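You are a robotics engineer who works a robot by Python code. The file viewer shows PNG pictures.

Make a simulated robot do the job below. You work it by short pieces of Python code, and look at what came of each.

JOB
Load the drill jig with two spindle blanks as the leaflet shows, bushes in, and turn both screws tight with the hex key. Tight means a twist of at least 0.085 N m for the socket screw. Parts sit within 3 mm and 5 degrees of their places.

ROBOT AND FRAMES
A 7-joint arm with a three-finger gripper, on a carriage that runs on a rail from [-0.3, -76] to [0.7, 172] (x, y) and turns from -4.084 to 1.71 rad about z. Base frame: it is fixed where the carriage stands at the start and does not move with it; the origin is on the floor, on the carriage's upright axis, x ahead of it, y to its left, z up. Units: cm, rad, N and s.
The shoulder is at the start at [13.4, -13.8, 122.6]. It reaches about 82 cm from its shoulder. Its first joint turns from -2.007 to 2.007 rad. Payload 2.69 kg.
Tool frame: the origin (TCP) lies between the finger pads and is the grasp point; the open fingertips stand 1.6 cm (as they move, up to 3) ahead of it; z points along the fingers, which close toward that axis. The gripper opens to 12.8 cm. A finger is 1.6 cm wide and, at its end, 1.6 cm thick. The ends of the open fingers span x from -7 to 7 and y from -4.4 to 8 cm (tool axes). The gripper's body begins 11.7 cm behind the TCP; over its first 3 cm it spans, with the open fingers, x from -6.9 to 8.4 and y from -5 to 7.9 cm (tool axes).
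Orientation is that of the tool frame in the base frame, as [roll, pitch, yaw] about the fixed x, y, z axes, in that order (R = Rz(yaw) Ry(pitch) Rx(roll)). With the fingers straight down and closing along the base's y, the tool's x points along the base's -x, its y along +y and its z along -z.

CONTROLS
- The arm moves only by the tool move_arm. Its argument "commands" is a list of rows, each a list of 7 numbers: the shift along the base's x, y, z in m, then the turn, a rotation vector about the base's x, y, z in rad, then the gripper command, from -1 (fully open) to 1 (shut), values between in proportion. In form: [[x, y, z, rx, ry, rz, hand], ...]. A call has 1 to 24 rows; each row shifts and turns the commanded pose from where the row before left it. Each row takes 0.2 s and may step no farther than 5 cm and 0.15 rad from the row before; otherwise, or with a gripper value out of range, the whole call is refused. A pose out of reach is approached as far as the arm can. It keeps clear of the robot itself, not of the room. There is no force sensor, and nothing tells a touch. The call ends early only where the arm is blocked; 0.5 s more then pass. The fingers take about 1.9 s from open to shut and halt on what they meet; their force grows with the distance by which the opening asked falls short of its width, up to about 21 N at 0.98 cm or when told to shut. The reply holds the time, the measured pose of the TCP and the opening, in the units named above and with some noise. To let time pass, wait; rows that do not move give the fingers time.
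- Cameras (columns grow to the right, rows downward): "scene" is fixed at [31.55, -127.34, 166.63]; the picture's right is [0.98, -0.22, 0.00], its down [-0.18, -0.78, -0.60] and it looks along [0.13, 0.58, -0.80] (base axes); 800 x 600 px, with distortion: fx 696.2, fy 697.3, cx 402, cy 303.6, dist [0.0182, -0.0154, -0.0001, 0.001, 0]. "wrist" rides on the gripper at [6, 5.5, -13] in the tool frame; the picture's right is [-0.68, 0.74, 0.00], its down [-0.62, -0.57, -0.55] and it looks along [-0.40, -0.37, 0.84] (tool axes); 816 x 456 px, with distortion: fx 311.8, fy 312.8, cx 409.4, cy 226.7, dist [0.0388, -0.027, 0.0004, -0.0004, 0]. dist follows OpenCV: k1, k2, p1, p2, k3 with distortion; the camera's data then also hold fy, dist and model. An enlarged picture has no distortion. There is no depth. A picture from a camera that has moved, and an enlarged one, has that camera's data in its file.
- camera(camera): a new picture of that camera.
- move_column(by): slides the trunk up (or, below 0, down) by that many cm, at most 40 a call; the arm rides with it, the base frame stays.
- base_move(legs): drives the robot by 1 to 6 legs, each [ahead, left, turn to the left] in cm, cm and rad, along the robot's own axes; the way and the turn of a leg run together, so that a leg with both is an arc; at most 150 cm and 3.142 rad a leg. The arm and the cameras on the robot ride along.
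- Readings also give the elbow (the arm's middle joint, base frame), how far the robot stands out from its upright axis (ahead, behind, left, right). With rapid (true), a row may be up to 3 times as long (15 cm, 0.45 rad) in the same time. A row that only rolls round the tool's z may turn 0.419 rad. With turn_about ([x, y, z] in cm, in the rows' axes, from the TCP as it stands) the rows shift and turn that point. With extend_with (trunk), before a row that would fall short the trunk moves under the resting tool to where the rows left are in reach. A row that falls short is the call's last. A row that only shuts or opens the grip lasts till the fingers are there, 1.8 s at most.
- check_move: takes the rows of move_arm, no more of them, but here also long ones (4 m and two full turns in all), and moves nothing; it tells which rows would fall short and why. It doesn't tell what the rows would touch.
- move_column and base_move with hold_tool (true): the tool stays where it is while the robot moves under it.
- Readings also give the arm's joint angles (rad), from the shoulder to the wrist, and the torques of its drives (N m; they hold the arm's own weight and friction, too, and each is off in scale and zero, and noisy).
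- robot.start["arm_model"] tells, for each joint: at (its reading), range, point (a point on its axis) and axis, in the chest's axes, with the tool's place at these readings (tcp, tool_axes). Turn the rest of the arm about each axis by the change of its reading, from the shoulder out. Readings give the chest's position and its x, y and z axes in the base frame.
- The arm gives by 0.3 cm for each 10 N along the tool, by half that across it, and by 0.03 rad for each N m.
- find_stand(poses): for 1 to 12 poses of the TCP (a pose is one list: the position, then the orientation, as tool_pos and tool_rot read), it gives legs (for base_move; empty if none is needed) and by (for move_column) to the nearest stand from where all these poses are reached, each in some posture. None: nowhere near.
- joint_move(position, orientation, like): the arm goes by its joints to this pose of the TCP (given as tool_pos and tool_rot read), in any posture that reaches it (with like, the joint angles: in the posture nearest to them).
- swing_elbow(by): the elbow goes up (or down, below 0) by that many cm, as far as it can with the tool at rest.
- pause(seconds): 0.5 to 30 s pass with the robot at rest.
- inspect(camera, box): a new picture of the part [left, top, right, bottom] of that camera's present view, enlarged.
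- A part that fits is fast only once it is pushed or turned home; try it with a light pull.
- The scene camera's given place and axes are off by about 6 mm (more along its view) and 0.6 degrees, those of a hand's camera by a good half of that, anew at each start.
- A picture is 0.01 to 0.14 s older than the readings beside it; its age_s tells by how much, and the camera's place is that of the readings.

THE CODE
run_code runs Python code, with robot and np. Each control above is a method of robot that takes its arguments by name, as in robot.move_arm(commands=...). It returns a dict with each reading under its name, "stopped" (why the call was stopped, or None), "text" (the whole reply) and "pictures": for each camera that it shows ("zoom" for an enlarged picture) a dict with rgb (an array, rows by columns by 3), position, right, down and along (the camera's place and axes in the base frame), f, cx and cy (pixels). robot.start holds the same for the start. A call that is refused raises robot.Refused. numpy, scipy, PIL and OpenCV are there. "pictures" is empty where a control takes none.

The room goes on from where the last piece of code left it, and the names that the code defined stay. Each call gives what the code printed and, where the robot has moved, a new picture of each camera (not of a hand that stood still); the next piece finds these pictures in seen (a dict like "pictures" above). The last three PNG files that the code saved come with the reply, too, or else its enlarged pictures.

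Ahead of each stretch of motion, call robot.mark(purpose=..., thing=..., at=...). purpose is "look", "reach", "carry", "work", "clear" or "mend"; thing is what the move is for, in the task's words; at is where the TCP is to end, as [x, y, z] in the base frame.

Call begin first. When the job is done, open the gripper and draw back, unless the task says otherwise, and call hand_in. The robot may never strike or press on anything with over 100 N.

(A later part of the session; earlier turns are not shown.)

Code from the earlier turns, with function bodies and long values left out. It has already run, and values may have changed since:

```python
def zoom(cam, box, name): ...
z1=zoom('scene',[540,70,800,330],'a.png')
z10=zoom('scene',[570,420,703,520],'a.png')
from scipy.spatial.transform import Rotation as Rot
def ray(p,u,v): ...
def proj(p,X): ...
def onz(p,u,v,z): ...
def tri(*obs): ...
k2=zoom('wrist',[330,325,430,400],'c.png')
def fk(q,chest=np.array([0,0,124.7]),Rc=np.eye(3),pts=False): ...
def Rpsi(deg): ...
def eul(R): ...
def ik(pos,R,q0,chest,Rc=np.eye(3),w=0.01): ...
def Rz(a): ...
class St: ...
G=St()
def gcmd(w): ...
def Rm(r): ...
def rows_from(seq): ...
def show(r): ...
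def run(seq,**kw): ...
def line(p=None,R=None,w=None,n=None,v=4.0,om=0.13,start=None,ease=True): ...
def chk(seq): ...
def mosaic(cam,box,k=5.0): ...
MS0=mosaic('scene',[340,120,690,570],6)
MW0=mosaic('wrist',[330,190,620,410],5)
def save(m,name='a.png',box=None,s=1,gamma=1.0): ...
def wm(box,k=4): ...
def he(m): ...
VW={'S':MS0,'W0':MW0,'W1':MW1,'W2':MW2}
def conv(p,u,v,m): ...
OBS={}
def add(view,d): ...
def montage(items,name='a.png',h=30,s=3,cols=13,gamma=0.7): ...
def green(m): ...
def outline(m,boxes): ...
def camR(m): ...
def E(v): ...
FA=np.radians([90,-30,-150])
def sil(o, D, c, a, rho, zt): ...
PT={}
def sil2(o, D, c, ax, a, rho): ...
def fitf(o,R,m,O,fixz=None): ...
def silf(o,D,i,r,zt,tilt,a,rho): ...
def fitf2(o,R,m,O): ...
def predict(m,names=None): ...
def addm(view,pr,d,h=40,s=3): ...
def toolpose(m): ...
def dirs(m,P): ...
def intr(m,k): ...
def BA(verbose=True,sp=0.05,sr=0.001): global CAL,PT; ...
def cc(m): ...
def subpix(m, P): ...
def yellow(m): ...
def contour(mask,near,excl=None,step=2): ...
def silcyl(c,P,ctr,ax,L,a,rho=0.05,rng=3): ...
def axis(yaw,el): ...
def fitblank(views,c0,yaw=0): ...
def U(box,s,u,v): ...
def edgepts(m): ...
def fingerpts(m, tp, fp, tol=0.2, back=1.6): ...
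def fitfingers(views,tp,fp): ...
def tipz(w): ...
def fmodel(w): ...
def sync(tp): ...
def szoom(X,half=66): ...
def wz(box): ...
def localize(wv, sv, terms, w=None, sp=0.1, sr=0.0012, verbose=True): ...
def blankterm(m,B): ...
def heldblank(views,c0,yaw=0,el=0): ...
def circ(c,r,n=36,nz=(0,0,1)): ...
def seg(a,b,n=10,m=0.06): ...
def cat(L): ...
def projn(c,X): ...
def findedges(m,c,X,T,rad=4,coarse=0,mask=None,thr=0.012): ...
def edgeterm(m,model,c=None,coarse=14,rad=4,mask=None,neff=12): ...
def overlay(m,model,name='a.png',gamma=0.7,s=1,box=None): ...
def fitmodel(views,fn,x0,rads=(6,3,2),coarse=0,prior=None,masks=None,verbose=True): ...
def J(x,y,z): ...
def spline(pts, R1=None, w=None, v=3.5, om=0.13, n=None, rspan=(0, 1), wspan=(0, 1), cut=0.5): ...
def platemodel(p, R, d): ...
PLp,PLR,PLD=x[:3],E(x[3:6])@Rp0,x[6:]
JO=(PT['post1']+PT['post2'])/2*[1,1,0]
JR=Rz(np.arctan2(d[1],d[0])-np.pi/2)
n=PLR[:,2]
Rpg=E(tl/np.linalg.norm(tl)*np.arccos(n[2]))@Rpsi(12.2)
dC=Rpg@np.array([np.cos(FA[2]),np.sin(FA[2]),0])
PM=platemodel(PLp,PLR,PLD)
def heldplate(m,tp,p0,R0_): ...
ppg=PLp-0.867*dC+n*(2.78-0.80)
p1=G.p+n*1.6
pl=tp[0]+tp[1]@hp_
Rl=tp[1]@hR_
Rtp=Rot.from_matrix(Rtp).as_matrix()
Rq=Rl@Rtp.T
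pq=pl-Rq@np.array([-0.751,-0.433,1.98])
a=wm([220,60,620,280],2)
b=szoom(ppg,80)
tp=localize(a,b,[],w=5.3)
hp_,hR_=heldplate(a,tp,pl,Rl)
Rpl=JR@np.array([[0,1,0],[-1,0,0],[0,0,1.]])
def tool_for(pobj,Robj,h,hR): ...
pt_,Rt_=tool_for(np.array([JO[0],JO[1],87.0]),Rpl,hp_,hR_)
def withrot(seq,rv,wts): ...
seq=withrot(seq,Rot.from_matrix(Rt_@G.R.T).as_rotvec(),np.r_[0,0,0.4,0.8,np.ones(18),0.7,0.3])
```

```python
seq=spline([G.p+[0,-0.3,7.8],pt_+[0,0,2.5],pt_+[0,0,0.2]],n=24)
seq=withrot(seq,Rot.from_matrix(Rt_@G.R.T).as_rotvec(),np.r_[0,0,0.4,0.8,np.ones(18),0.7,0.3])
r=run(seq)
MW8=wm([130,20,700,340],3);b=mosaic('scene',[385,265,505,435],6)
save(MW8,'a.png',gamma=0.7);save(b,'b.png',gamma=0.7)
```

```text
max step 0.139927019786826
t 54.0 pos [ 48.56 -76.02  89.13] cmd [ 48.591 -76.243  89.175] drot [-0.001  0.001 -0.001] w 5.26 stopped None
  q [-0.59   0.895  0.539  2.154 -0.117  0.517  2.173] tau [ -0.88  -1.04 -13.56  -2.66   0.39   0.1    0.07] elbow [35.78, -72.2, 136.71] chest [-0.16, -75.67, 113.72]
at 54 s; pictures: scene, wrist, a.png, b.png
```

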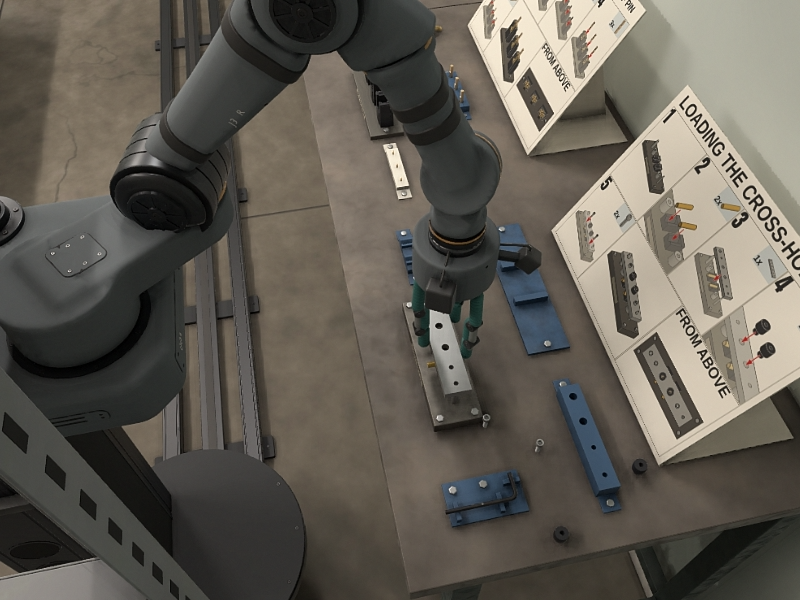

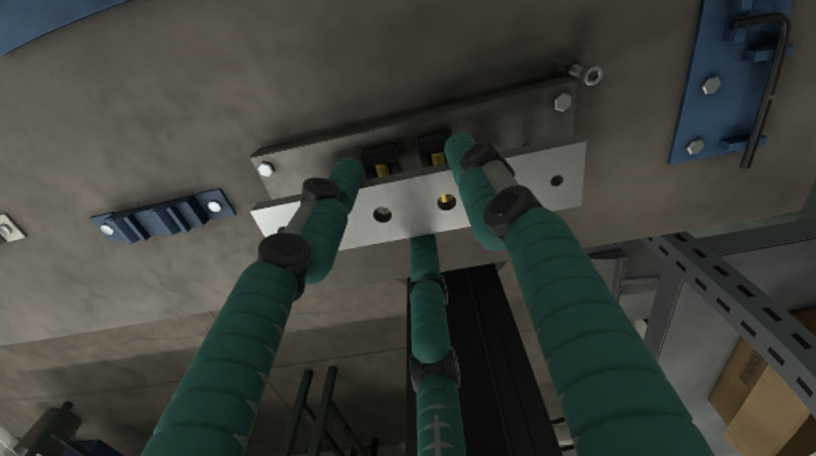

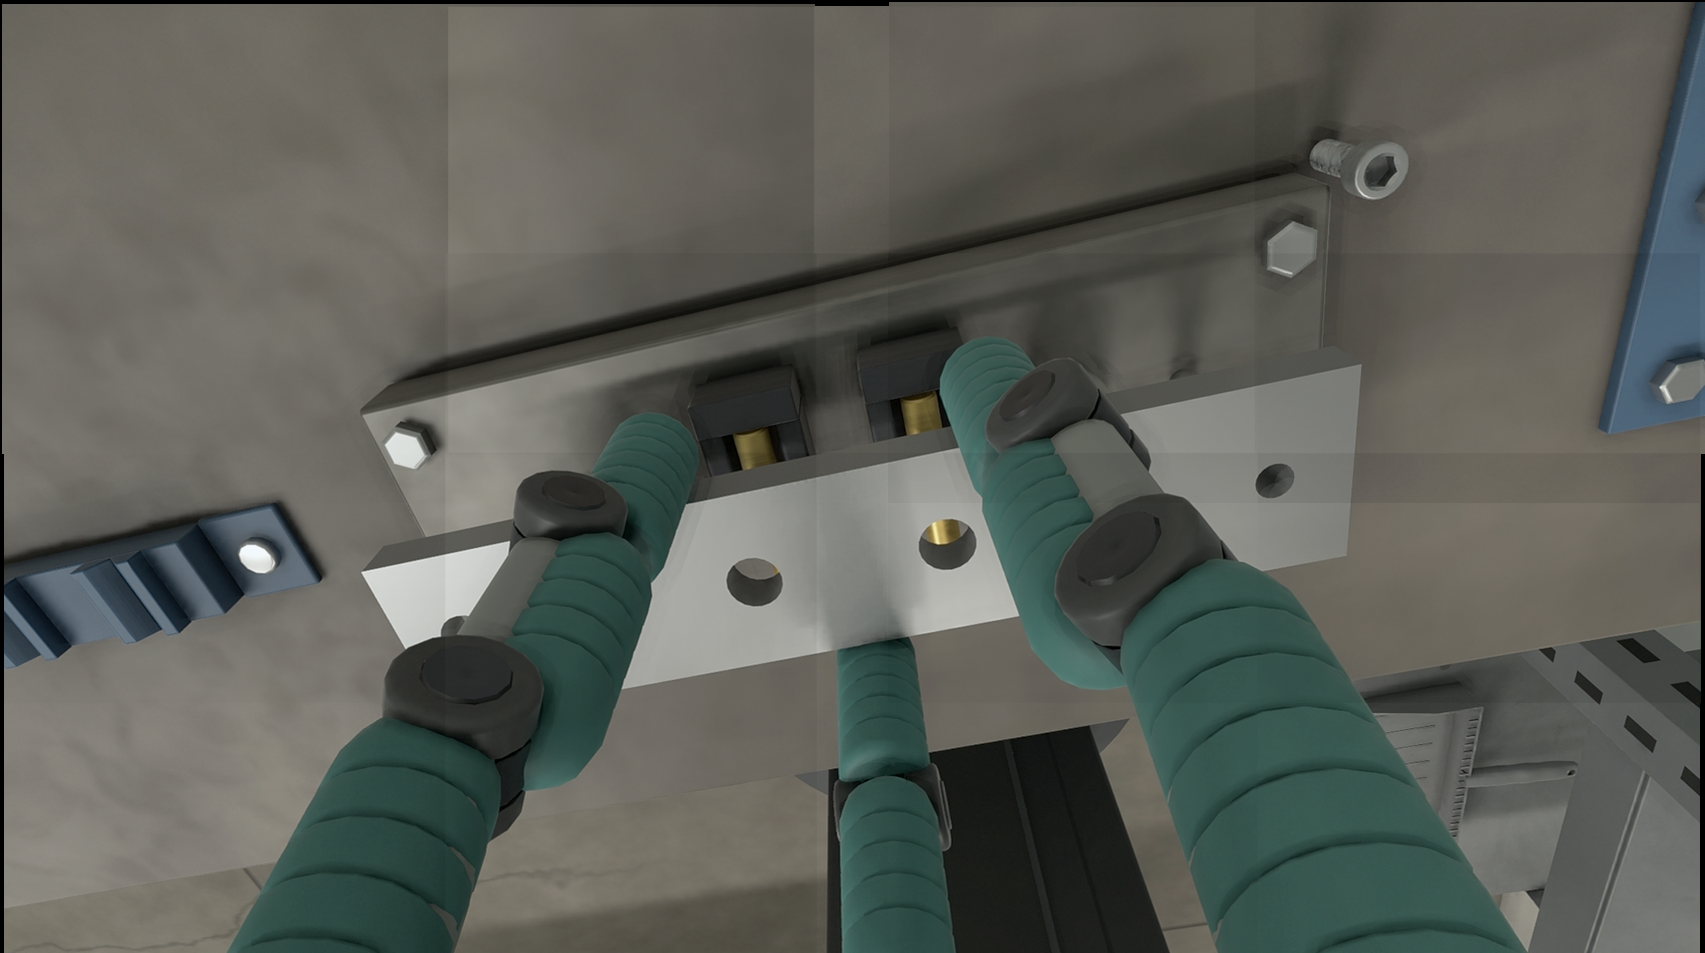

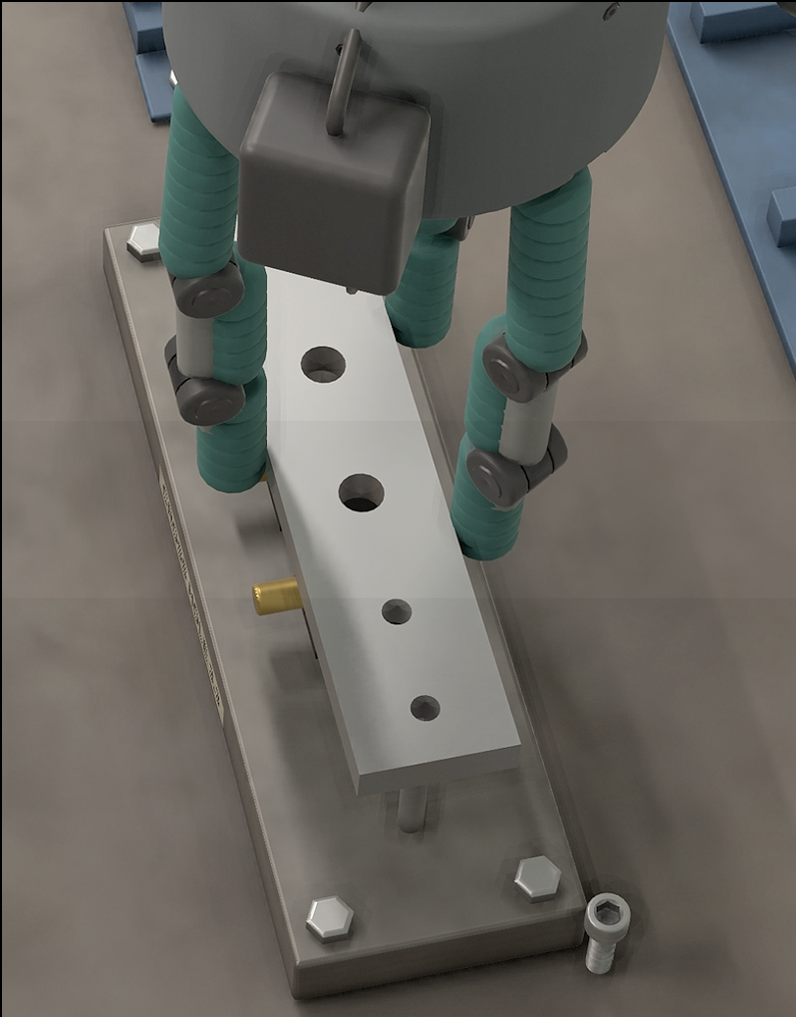

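```python
S8=b
VW['W8']=MW8;add('W8',dict(boltB=(409,448),boltD=(1291,251),rb1=(256,556),s1=(1381,171),kb1=(1678,382),p8h3=(754.5,582),p8h4=(947,544),p8h6=(1274.5,480.5),p8c3=(1361,365),p8c4=(1346,556)))
VW['S8']=S8;add('S8',dict(p8h3=(323,364),p8h4=(361,492.5),p8h6=(425.5,707.5),p8c3=(521,743),p8c4=(359,774)))
KW8=mosaic('wrist',[640,0,816,190],4)
VW['W8k']=KW8
pr=predict(MW8);pr.update({k:OBS[('W8',k)] for k in ['boltB','boltD','rb1','s1','kb1']});del VW['W8k']
montage([(VW[v],uv,v+k) for (v,k),uv in OBS.items() if v in('W8','S8')],'a.png',h=40,s=2,cols=8)
save(KW8,'b.png',gamma=0.6)
print({k:(predict(MW8).get(k)-OBS[('W8',k)]).round(1) for k in ['boltB','boltD','rb1','s1','kb1']})
```

```text
Traceback (most recent call last):
  File "code53", line 9, in <module>
    print({k:(predict(MW8).get(k)-OBS[('W8',k)]).round(1) for k in ['boltB','boltD','rb1','s1','kb1']})
              ~~~~~~~~~~~~~~~~~~~^~~~~~~~~~~~~~
TypeError: unsupported operand type(s) for -: 'NoneType' and 'float'
at 54 s; pictures: a.png, b.png
```

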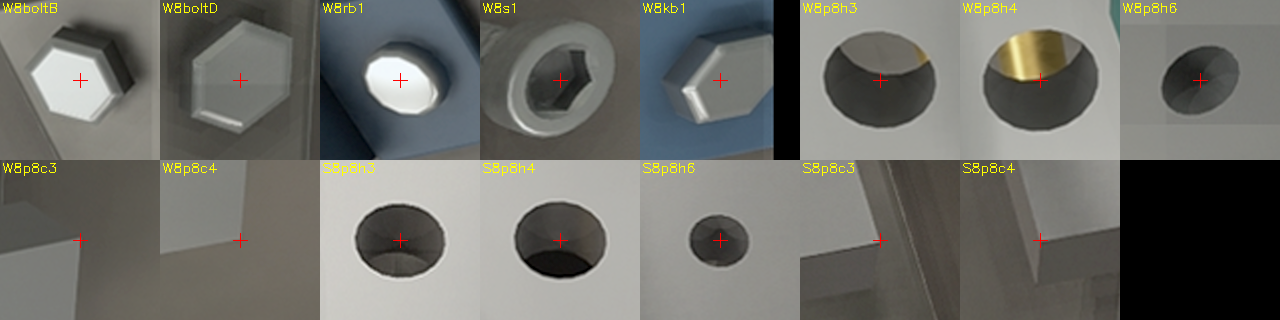

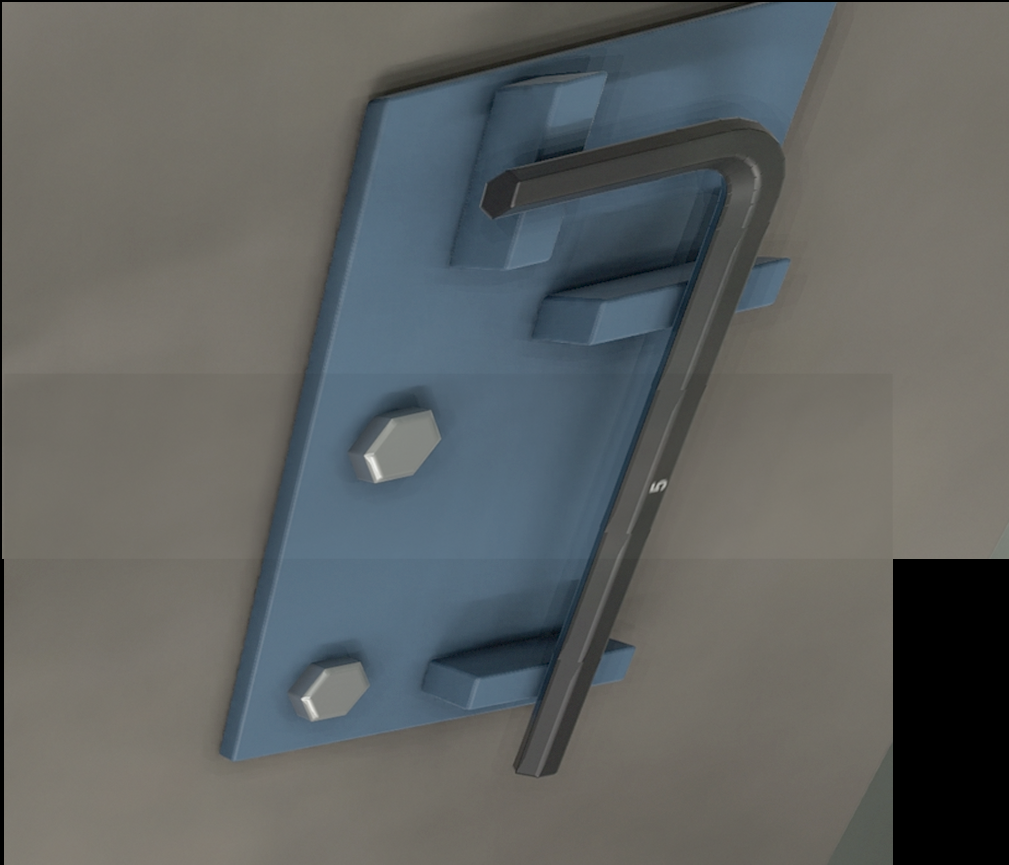

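```python
add('W8',dict(kb1=conv(KW8,336,690,MW8),kb2=conv(KW8,402,446,MW8),boltB=(407.5,448)))
print({k:(proj(cc(MW8),PT[k])-OBS[('W8',k)]).round(1) for k in ['boltB','boltD','rb1','s1','kb1','kb2']})
BA(False,sp=0.07);BA(sp=0.07)
for k in ['bigpin','smallpin','post1','post2','p8h3','p8h4','p8h6','s1','s2','bush1','bush2']: print(k,PT[k])
tp=MW8['tfit'];print(tp[0],Rot.from_matrix(tp[1]@G.R.T).as_rotvec())
p0,Rq=tp[0]+tp[1]@hp_,tp[1]@hR_
for vs in ([MW8],[S8],[MW8,S8]):
    x=fitmodel(vs,lambda x:platemodel(x[:3],E(x[3:6])@Rq,PLD),np.r_[p0,0,0,0],rads=(4,3,2),coarse=8)
    p,R=x[:3],E(x[3:6])@Rq;print('holes at bottom',p+R@[-7.5,0,-0.9],p+R@[7.5,0,-0.9],'normal',R[:,2],'in tool',tp[1].T@(p-tp[0]))
overlay(MW8,platemodel(p,R,PLD),'a.png');overlay(S8,platemodel(p,R,PLD),'b.png')
```

```text
{'boltB': array([ 8.6, -0.8]), 'boltD': array([12. , -3.5]), 'rb1': array([11.1, -0.4]), 's1': array([11.1, -2.7]), 'kb1': array([12.6, -0.3]), 'kb2': array([14.9, -1.6])}
cost 68.9 rms px 0.54 sil 0.33 scene [-0.037  0.571  0.093 -0.006  0.005  0.009] he [  5.703   5.099 -12.825] [-0.003 -0.003  0.005] finger [0.785 0.265] [ 2.259  2.779 -0.022] K % [ 0.298 -0.023  0.037  0.24   0.057  0.232 -0.039  0.216]
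[[ 0.023  0.035 -0.025  0.001 -0.001 -0.   ]
 [-0.018  0.021 -0.073  0.    -0.    -0.   ]
 [ 0.03  -0.024  0.062 -0.     0.    -0.   ]
 [ 0.049  0.061  0.03  -0.001  0.    -0.001]
 [ 0.001 -0.162 -0.    -0.     0.     0.001]]
big []
bigpin [ 47.741 -68.682  85.508]
smallpin [ 47.666 -83.693  85.507]
post1 [ 47.732 -71.19   83.594]
post2 [ 47.681 -81.18   83.595]
p8h3 [ 47.747 -74.4    87.095]
p8h4 [ 47.733 -77.998  87.098]
p8h6 [ 47.713 -83.698  87.132]
s1 [ 51.25  -87.211  82.699]
s2 [ 57.031 -92.165  82.699]
bush1 [  55.856 -103.786   82.25 ]
bush2 [ 68.723 -97.615  82.251]
[ 48.632 -76.218  89.105] [-0.     0.002 -0.001]
fit [ 47.745 -76.203  87.105  -0.001  -0.001  -0.001] med 0.04 [194]
holes at bottom [ 47.796 -68.703  86.2  ] [ 47.691 -83.703  86.21 ] normal [0.001 0.001 1.   ] in tool [-0.775 -0.444  1.997]
fit [ 47.717 -76.23   87.164  -0.001   0.003   0.003] med 0.02 [209]
holes at bottom [ 47.731 -68.731  86.255] [ 47.694 -83.731  86.273] normal [0.005 0.001 1.   ] in tool [-0.813 -0.435  1.938]
fit [ 47.74  -76.198  87.102  -0.003  -0.      0.001] med 0.24 [192, 207]
holes at bottom [ 47.777 -68.701  86.182] [ 47.699 -83.7    86.222] normal [0.002 0.003 1.   ] in tool [-0.778 -0.451  2.   ]
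at 54 s; pictures: a.png, b.png
```

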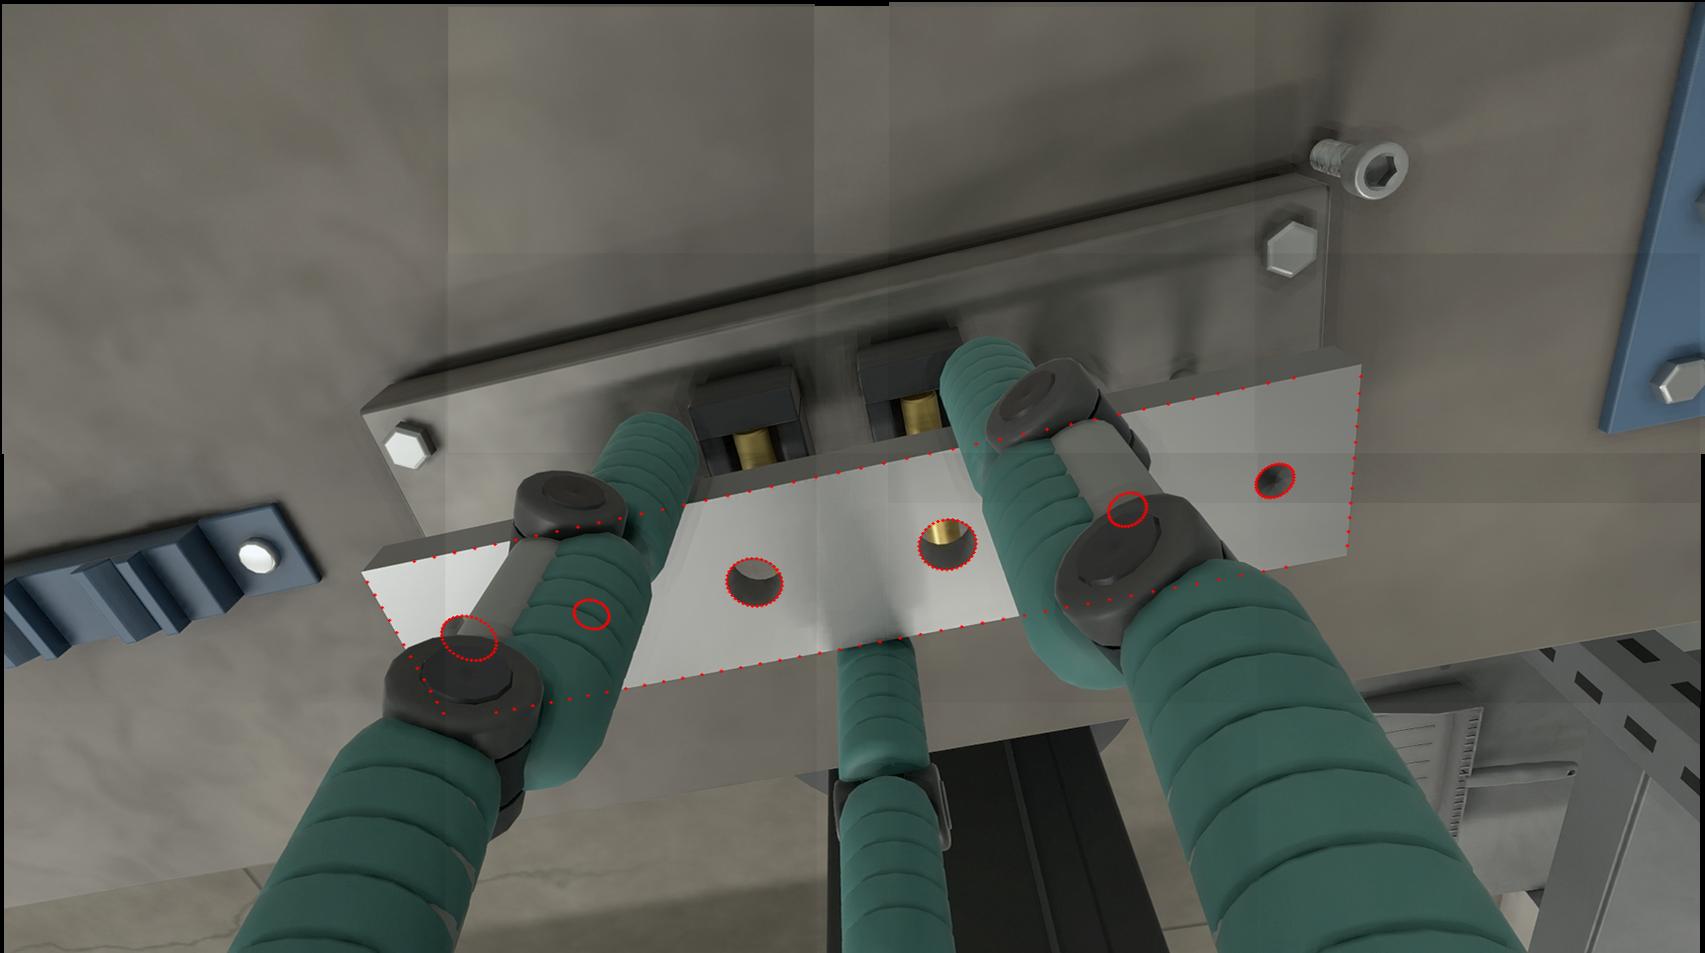

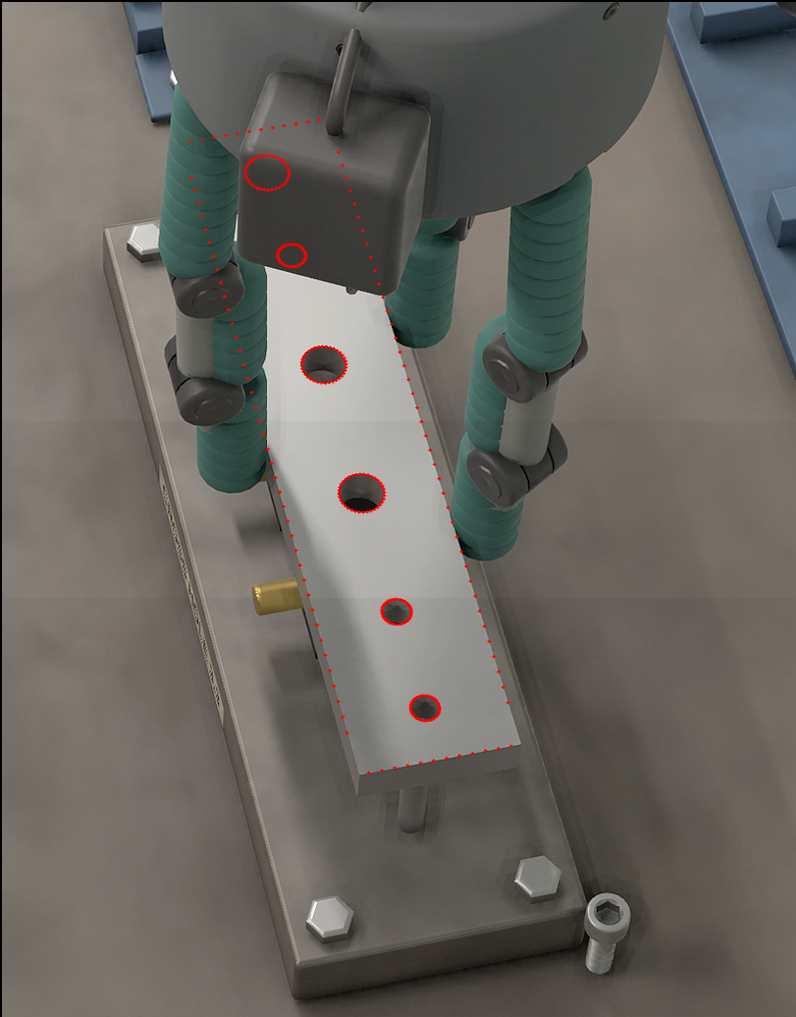

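```python
hp_,hR_=tp[1].T@(p-tp[0]),tp[1].T@R
JO=(PT['post1']+PT['post2']+PT['bigpin']+PT['smallpin'])/4*[1,1,0];d=PT['bigpin']-PT['smallpin']+PT['post1']-PT['post2'];JR=Rz(np.arctan2(d[1],d[0])-np.pi/2);ZP=PT['post1'][2];Rpl=JR@np.array([[0,1,0],[-1,0,0],[0,0,1.]])
sync(tp)
pt_,Rt_=tool_for(np.array([JO[0],JO[1],ZP+0.9]),Rpl,hp_,hR_);print(pt_)
r=run(line(pt_+[0,0,2.1],R=Rt_,n=2));
def plate_now(guess):
    S=szoom(J(0,-3,85),66);x=fitmodel([S],lambda x:platemodel(x[:3],E(x[3:6])@Rpl,PLD),np.r_[guess,0,0,0],rads=(4,3,2),coarse=10,prior=[.1,.1,.1,.005,.005,.01]);return S,x
S,x=plate_now(pt_+[0,0,2.1]+Rt_@hp_)
r=run(line(pt_+[0,0,0.9],n=5))
S,x=plate_now(pt_+[0,0,0.9]+Rt_@hp_);save(S,'a.png',gamma=0.7)
```

```text
[ 48.593 -76.212  86.499]
t 54.7 pos [ 48.47 -76.14  88.62] cmd [ 48.593 -76.212  88.599] drot [-0.004  0.     0.001] w 5.26 stopped None
  q [-0.593  0.899  0.555  2.157 -0.11   0.494  2.175] tau [ -1.    -0.71 -13.55  -2.1    0.39   0.11   0.03] elbow [36.07, -72.45, 136.45] chest [-0.16, -75.67, 113.72]
fit [ 47.668 -76.155  86.616   0.002   0.001   0.002] med 0.03 [196]
t 56.2 pos [ 48.49 -76.11  87.42] cmd [ 48.593 -76.212  87.399] drot [-0.004  0.     0.   ] w 5.26 stopped None
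  q [-0.599  0.908  0.592  2.157 -0.098  0.45   2.185] tau [  0.01  -1.25 -12.88  -2.27   0.31   0.46  -0.05] elbow [36.56, -72.58, 135.51] chest [-0.14, -75.67, 113.72]
fit [ 47.677 -76.166  85.44    0.003   0.     -0.   ] med 0.03 [195]
at 56 s; pictures: scene, wrist, a.png
```

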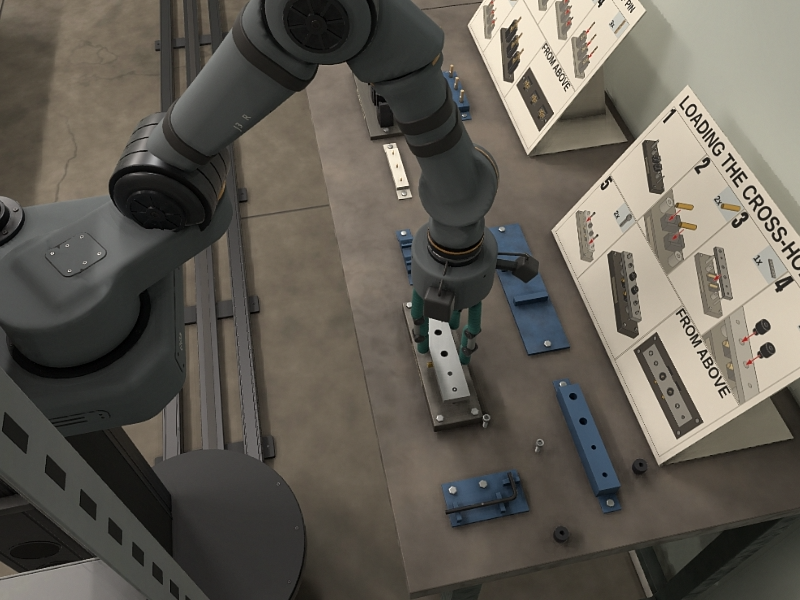

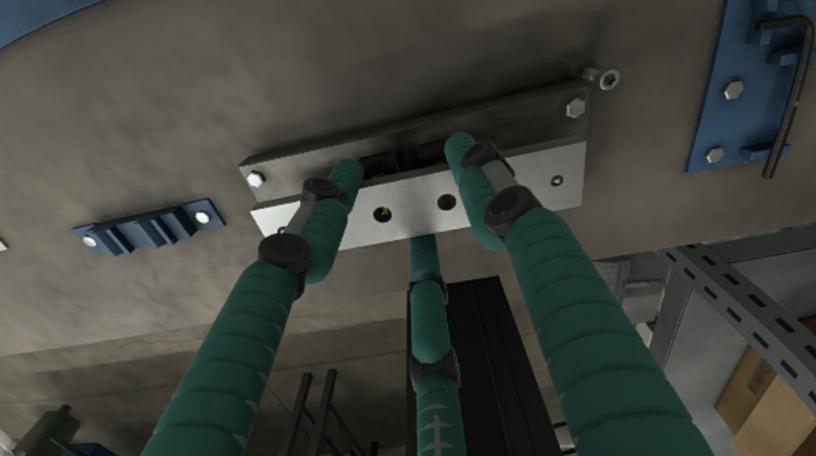

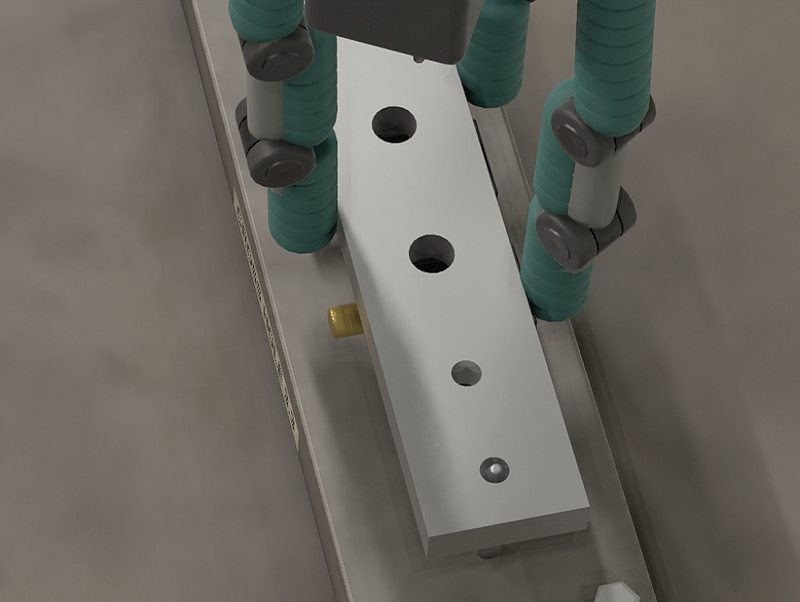

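```python
r=run(line(pt_+[0,0,-0.12],n=4)+[(pt_+[0,0,-0.12],G.R,G.w)])
S,x=plate_now(J(0,0,ZP+0.9));save(S,'a.png',gamma=0.7)
a=wm([220,60,620,280],2);save(a,'b.png',gamma=0.7)
```

```text
t 57.3 pos [ 48.41 -76.22  86.55] cmd [ 48.593 -76.212  86.379] drot [-0.002  0.001  0.   ] w 5.26 stopped None
  q [-0.602  0.909  0.62   2.154 -0.087  0.422  2.189] tau [ -0.53  -1.28 -11.03  -0.78   0.43   0.18  -0.15] elbow [37.33, -72.84, 135.27] chest [-0.2, -75.67, 113.73]
fit [ 47.676 -76.161  84.642   0.007  -0.     -0.   ] med 0.03 [185]
at 57 s; pictures: scene, wrist, a.png, b.png
```

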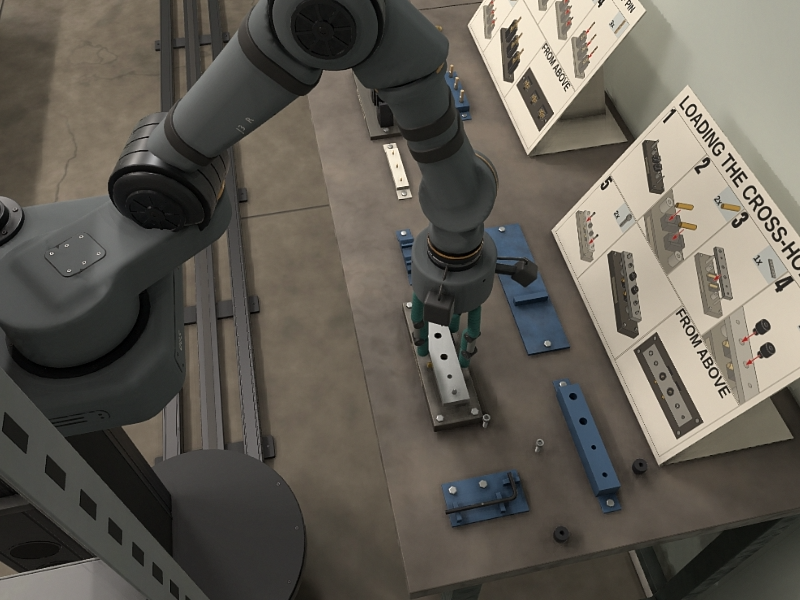

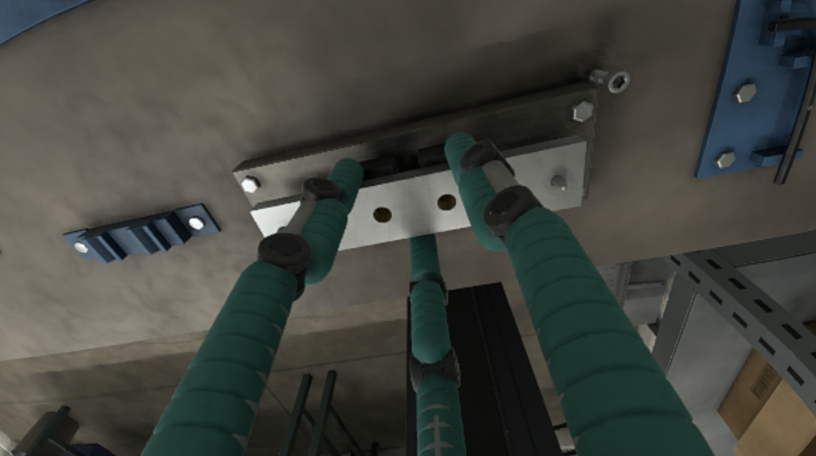

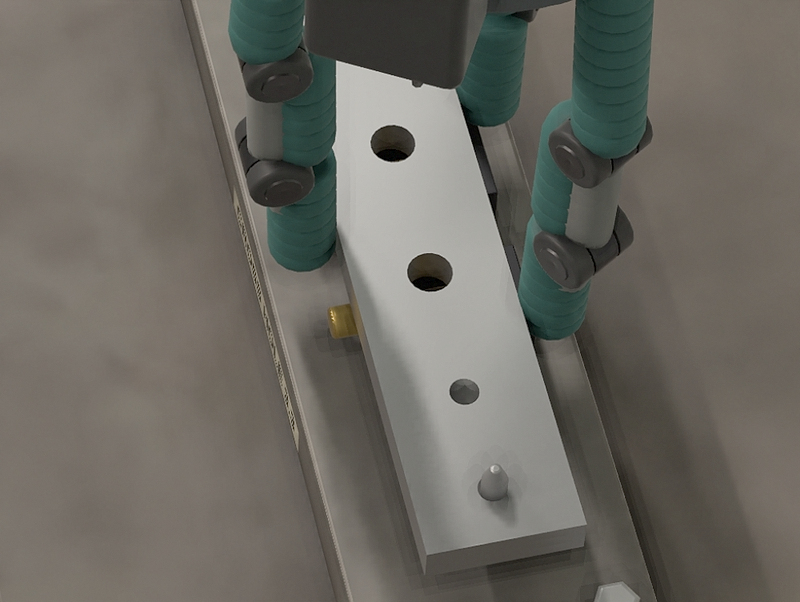

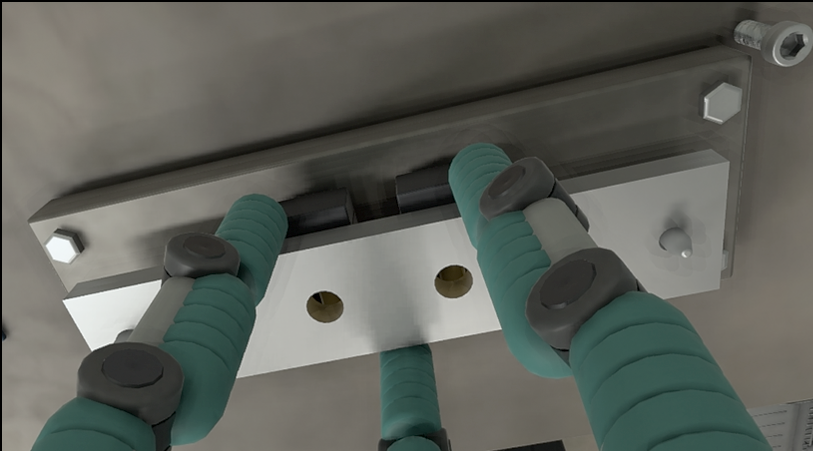

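```python
def ptterm(d,sig=0.8): 
    X=np.array([PT[k] for k in d]);UV=np.array(list(d.values()),float);return lambda c:(projn(c,X)-UV).ravel()/sig
MW9=wm([130,20,760,280],3);pr=predict(MW9,['boltB','boltD','s1','rb1','kb1','kb2','smallpin']);pr['rb1']=proj(cc(MW9),PT['rb1'])
montage([(MW9,uv,k) for k,uv in pr.items()],'a.png',h=50,s=2,cols=4)
```

```text
at 57 s; pictures: a.png
```

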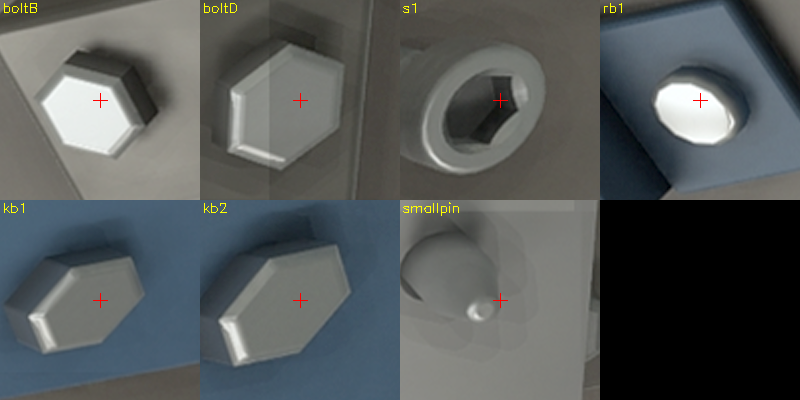

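```python
VW['W9']=MW9;addm('W9',pr,dict(boltB=(88,115),boltD=(289,106),s1=(486,111),rb1=(691,109),kb1=(89,305),kb2=(289,304),smallpin=(482,312)),h=50,s=2)
tp=localize(MW9,None,[ptterm({k[1]:v for k,v in OBS.items() if k[0]=='W9'})])
def plate2(p,R,t):
    X,T=platemodel(p,R,PLD);a=cat([seg((8.8,-1.8,-t),(8.8,1.8,-t),14),seg((5.5,1.8,-t),(8.8,1.8,-t),14),seg((-8.8,1.8,-t),(-6,1.8,-t),8)]);return np.vstack([X,p+a[0]@R.T]),np.vstack([T,a[1]@R.T])
x=fitmodel([MW9,S],lambda x:plate2(x[:3],E(x[3:6])@Rpl,x[6]),np.r_[J(0,0,84.62),0.005,0,0,0.9],rads=(5,3,2))
x=fitmodel([MW9],lambda x:plate2(x[:3],E(x[3:6])@Rpl,x[6]),x,rads=(3,2))
overlay(MW9,plate2(x[:3],E(x[3:6])@Rpl,x[6]),'a.png',box=(300,200,1500,750));print(ZP,JO)
```

```text
tool [ 48.568 -76.174  86.573] rot vs cmd [-0.004  0.001  0.001] cmd [ 48.593 -76.212  86.379] corr [ 0.053 -0.136 -0.057 -0.     0.001 -0.002] cost 9.3
fit [ 47.687 -76.155  84.594   0.001  -0.001  -0.002   1.012] med 0.25 [204, 198]
fit [ 47.678 -76.161  84.574   0.001  -0.     -0.001   1.001] med 0.07 [203]
83.5939596767333 [ 47.705 -76.186   0.   ]
at 57 s; pictures: a.png
```

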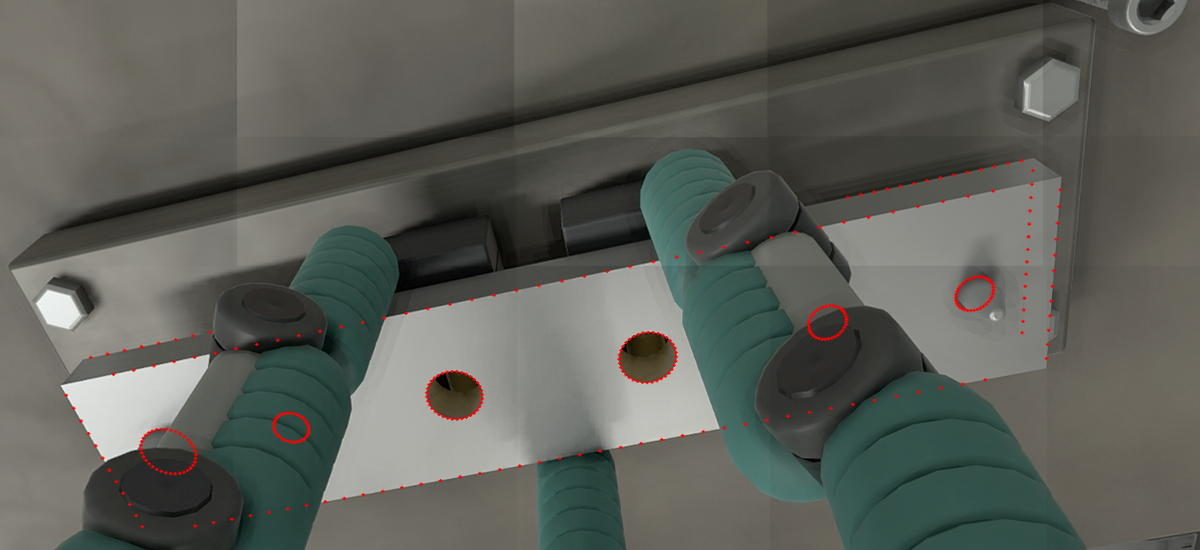

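```python
tpP=tp;PLC=np.array([47.684,-76.16,84.59]);PLRj=E([0,0,-0.0015])@Rpl
cS=cc(MS0);c0=cc(MW0);ZT=80.1
for k in ['bush1','bush2']:
    x=fitmodel([MS0,MW0],lambda x:circ(x[:3],x[3]),np.r_[PT[k],0.95],rads=(4,3,2))
uv=proj(c0,PT['bush1']-[0,0,1]).astype(int);bb=(uv[0]-40,uv[1]-40,uv[0]+40,uv[1]+40)
m=cat([circ(PT['bush1'],0.95),circ(PT['bush1']-[0,0,1.3],0.95),circ(PT['bush1']*[1,1,0]+[0,0,ZT],0.5)]);overlay(MW0,m,'a.png',gamma=0.5,s=8,box=bb)
cz=cc(z10)
print('block top corners',tri((cz,179,422),(cc(k2),515,384)),tri((cz,305,397),(cc(k2),558,417)))
print('leaflet corner',onz(cz,536,276,ZT),onz(cc(z1),207,372,ZT))
# leaflet's upper corner (far end) from the scene and first wrist views
print(onz(cc(z1),520,36,100),onz(cc(z1),520,36,105))
uv=proj(c0,PT['s2']-[0,0,1.3]).astype(int);bb=(uv[0]-40,uv[1]-40,uv[0]+40,uv[1]+40)
m=cat([circ(PT['s2'],0.5),circ(PT['s2']-[0,0,0.6],0.5),circ(PT['s2']*[1,1,0]+[0,0,ZT],0.3)]);overlay(MW0,m,'b.png',gamma=0.6,s=8,box=bb)
print(G.last['joint angles'])
```

```text
fit [  55.848 -103.822   82.223    0.887] med 0.27 [24, 33]
fit [ 68.71  -97.638  82.267   0.846] med 0.29 [36, 33]
block top corners (array([ 62.232, -99.765,  82.23 ]), [0.106, 0.106]) (array([ 64.959, -99.857,  82.504]), [0.033, 0.033])
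leaflet corner [ 71.926 -97.553  80.1  ] [ 72.094 -55.199  80.1  ]
[ 92.885 -47.684 100.   ] [ 88.286 -53.611 105.   ]
[-0.602, 0.909, 0.62, 2.154, -0.087, 0.422, 2.189]
at 57 s; pictures: a.png, b.png
```

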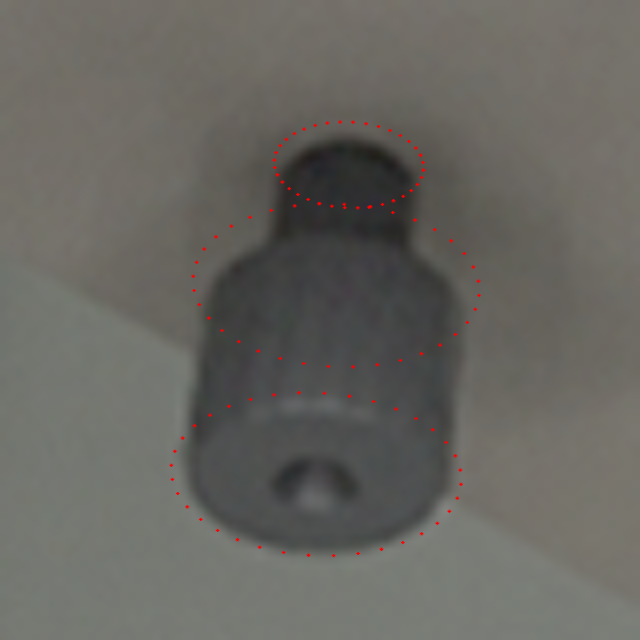

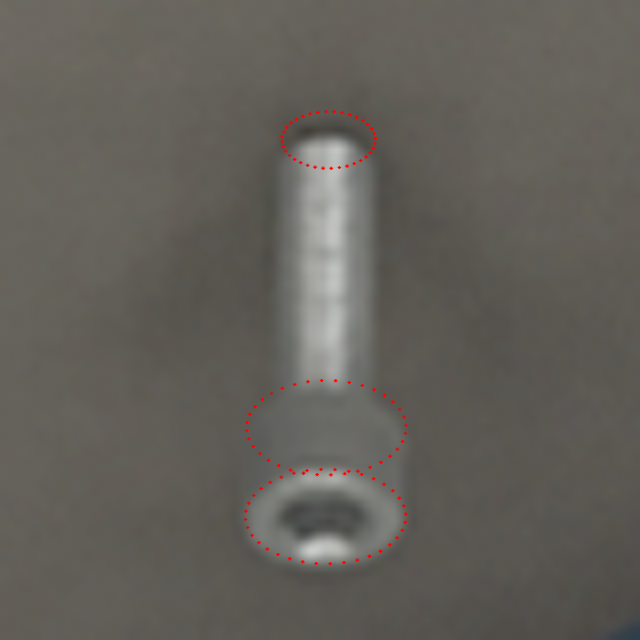

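```python
robot.mark(purpose='clear',thing='bush plate',at=[48.6,-76.2,90])
run([(G.p+[0,0,0.05],G.R,5.0),(G.p+[0,0,0.15],G.R,6.0),(G.p+[0,0,0.2],G.R,6.2)])
robot.mark(purpose='reach',thing='bush',at=[55.85,-103.8,84.0])
G.p=tpP[0].copy();G.R=tpP[1].copy()
Rb=Rpsi(-60);BU1=np.array([55.85,-103.80,82.25]);BU2=np.array([68.715,-97.63,82.25])
seq=spline([G.p+[0,0,4.6],BU1*[1,1,0]+[0,0,91.0],BU1+[0,0,3.5]],w=2.9,n=17,wspan=(0.15,0.8))
seq=withrot(seq,Rot.from_matrix(Rb@G.R.T).as_rotvec(),np.r_[0,0,0,0.5,np.ones(11),0.6,0.2])
print(np.array([s[0] for s in seq[:5]]))
r=run(seq)
a=wz([330,100,500,230]);save(a,'a.png',gamma=0.6)
S=mosaic('scene',[385,285,505,435],6);x=fitmodel([S],lambda x:platemodel(np.r_[x[:2],84.59],E([0,0,x[2]])@Rpl,PLD),np.r_[PLC[:2],0],rads=(4,3,2));save(S,'b.png',gamma=0.8)
```

```text
t 58.4 pos [ 48.42 -76.21  86.51] cmd [ 48.593 -76.212  86.579] drot [-0.004  0.002  0.002] w 6.24 stopped None
  q [-0.6    0.908  0.621  2.152 -0.089  0.426  2.189] tau [ -0.3   -0.56 -12.59  -1.72   0.37   0.14   0.03] elbow [37.16, -72.65, 134.99] chest [-0.19, -75.67, 113.72]
max step 0.12807784601430924
[[ 48.57  -76.179  88.062]
 [ 48.644 -76.463  89.595]
 [ 48.941 -77.59   90.813]
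 [ 49.422 -79.413  91.153]
 [ 49.974 -81.507  91.14 ]]
t 62.3 pos [  55.75 -103.76   85.78] cmd [  55.85 -103.8    85.75] drot [0.    0.005 0.001] w 2.89 stopped None
  q [ 0.192  0.433  0.902  1.508 -0.227  0.855  0.201] tau [ -0.93  -0.39 -16.67  -2.96   0.4    0.11   0.09] elbow [41.32, -92.95, 128.76] chest [-0.19, -75.67, 113.72]
fit [ 47.688 -76.135  -0.001] med 0.22 [297]
at 62 s; pictures: scene, wrist, a.png, b.png
```

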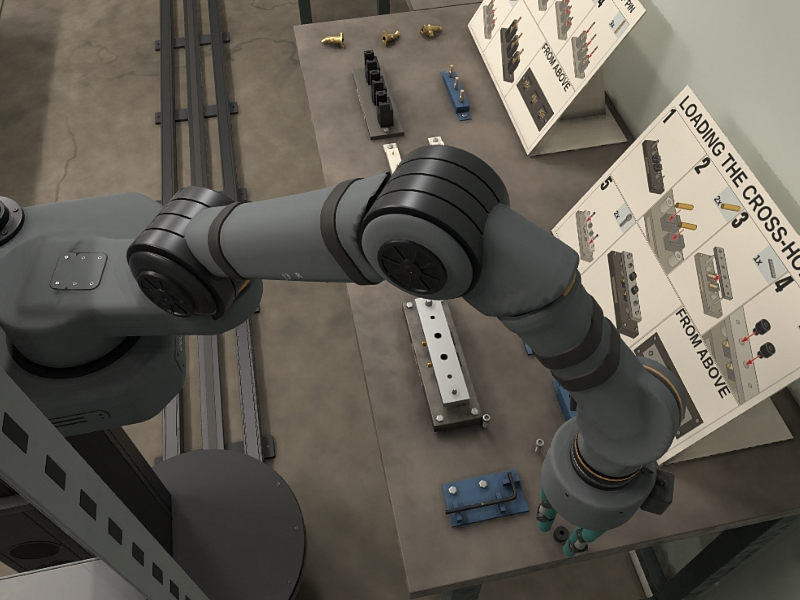

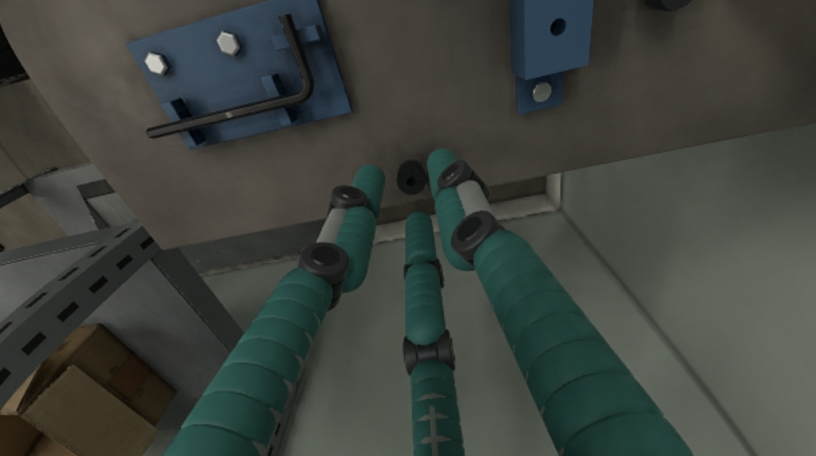

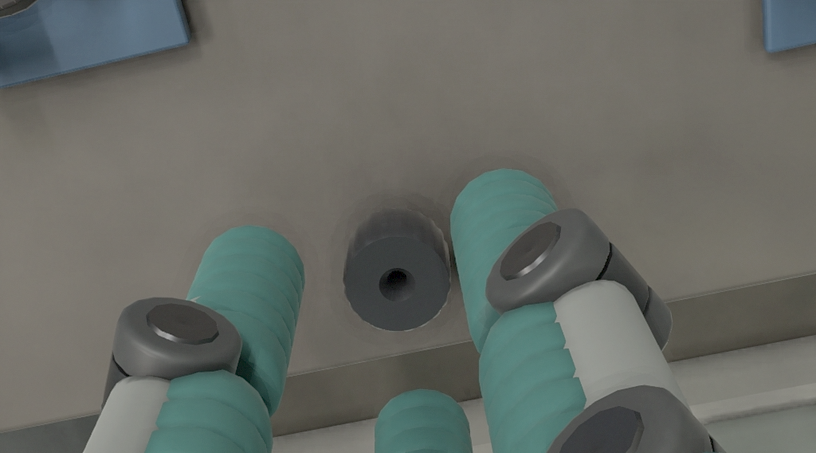

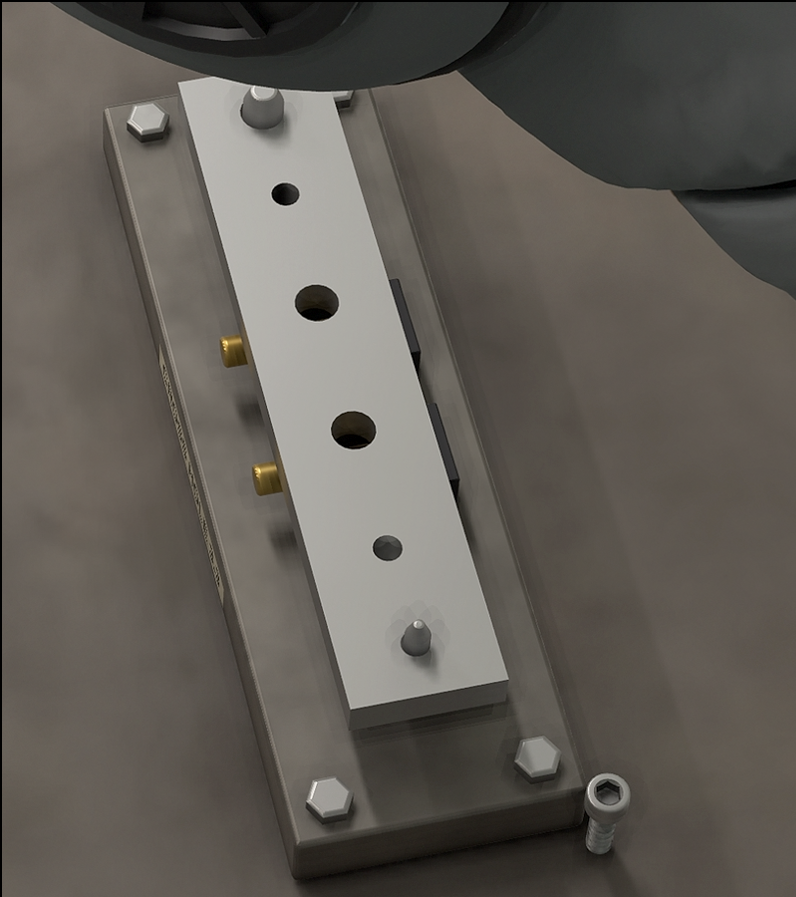

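```python
PLC=np.array([47.686,-76.15,84.59]);PLRj=E([0,0,-0.001])@Rpl
MW10=wm([115,0,470,215],4);b=szoom(BU1+[0,0,1])
c=cc(MW10);print({k:proj(c,PT[k]) for k in ['kb1','kb2','bush1']})
save(MW10,'a.png',gamma=0.6);save(b,'b.png',gamma=0.7)
```

```text
{'kb1': array([184.451, 263.694]), 'kb2': array([469.602, 184.665]), 'bush1': array([1194.527,  726.883])}
at 62 s; pictures: a.png, b.png
```

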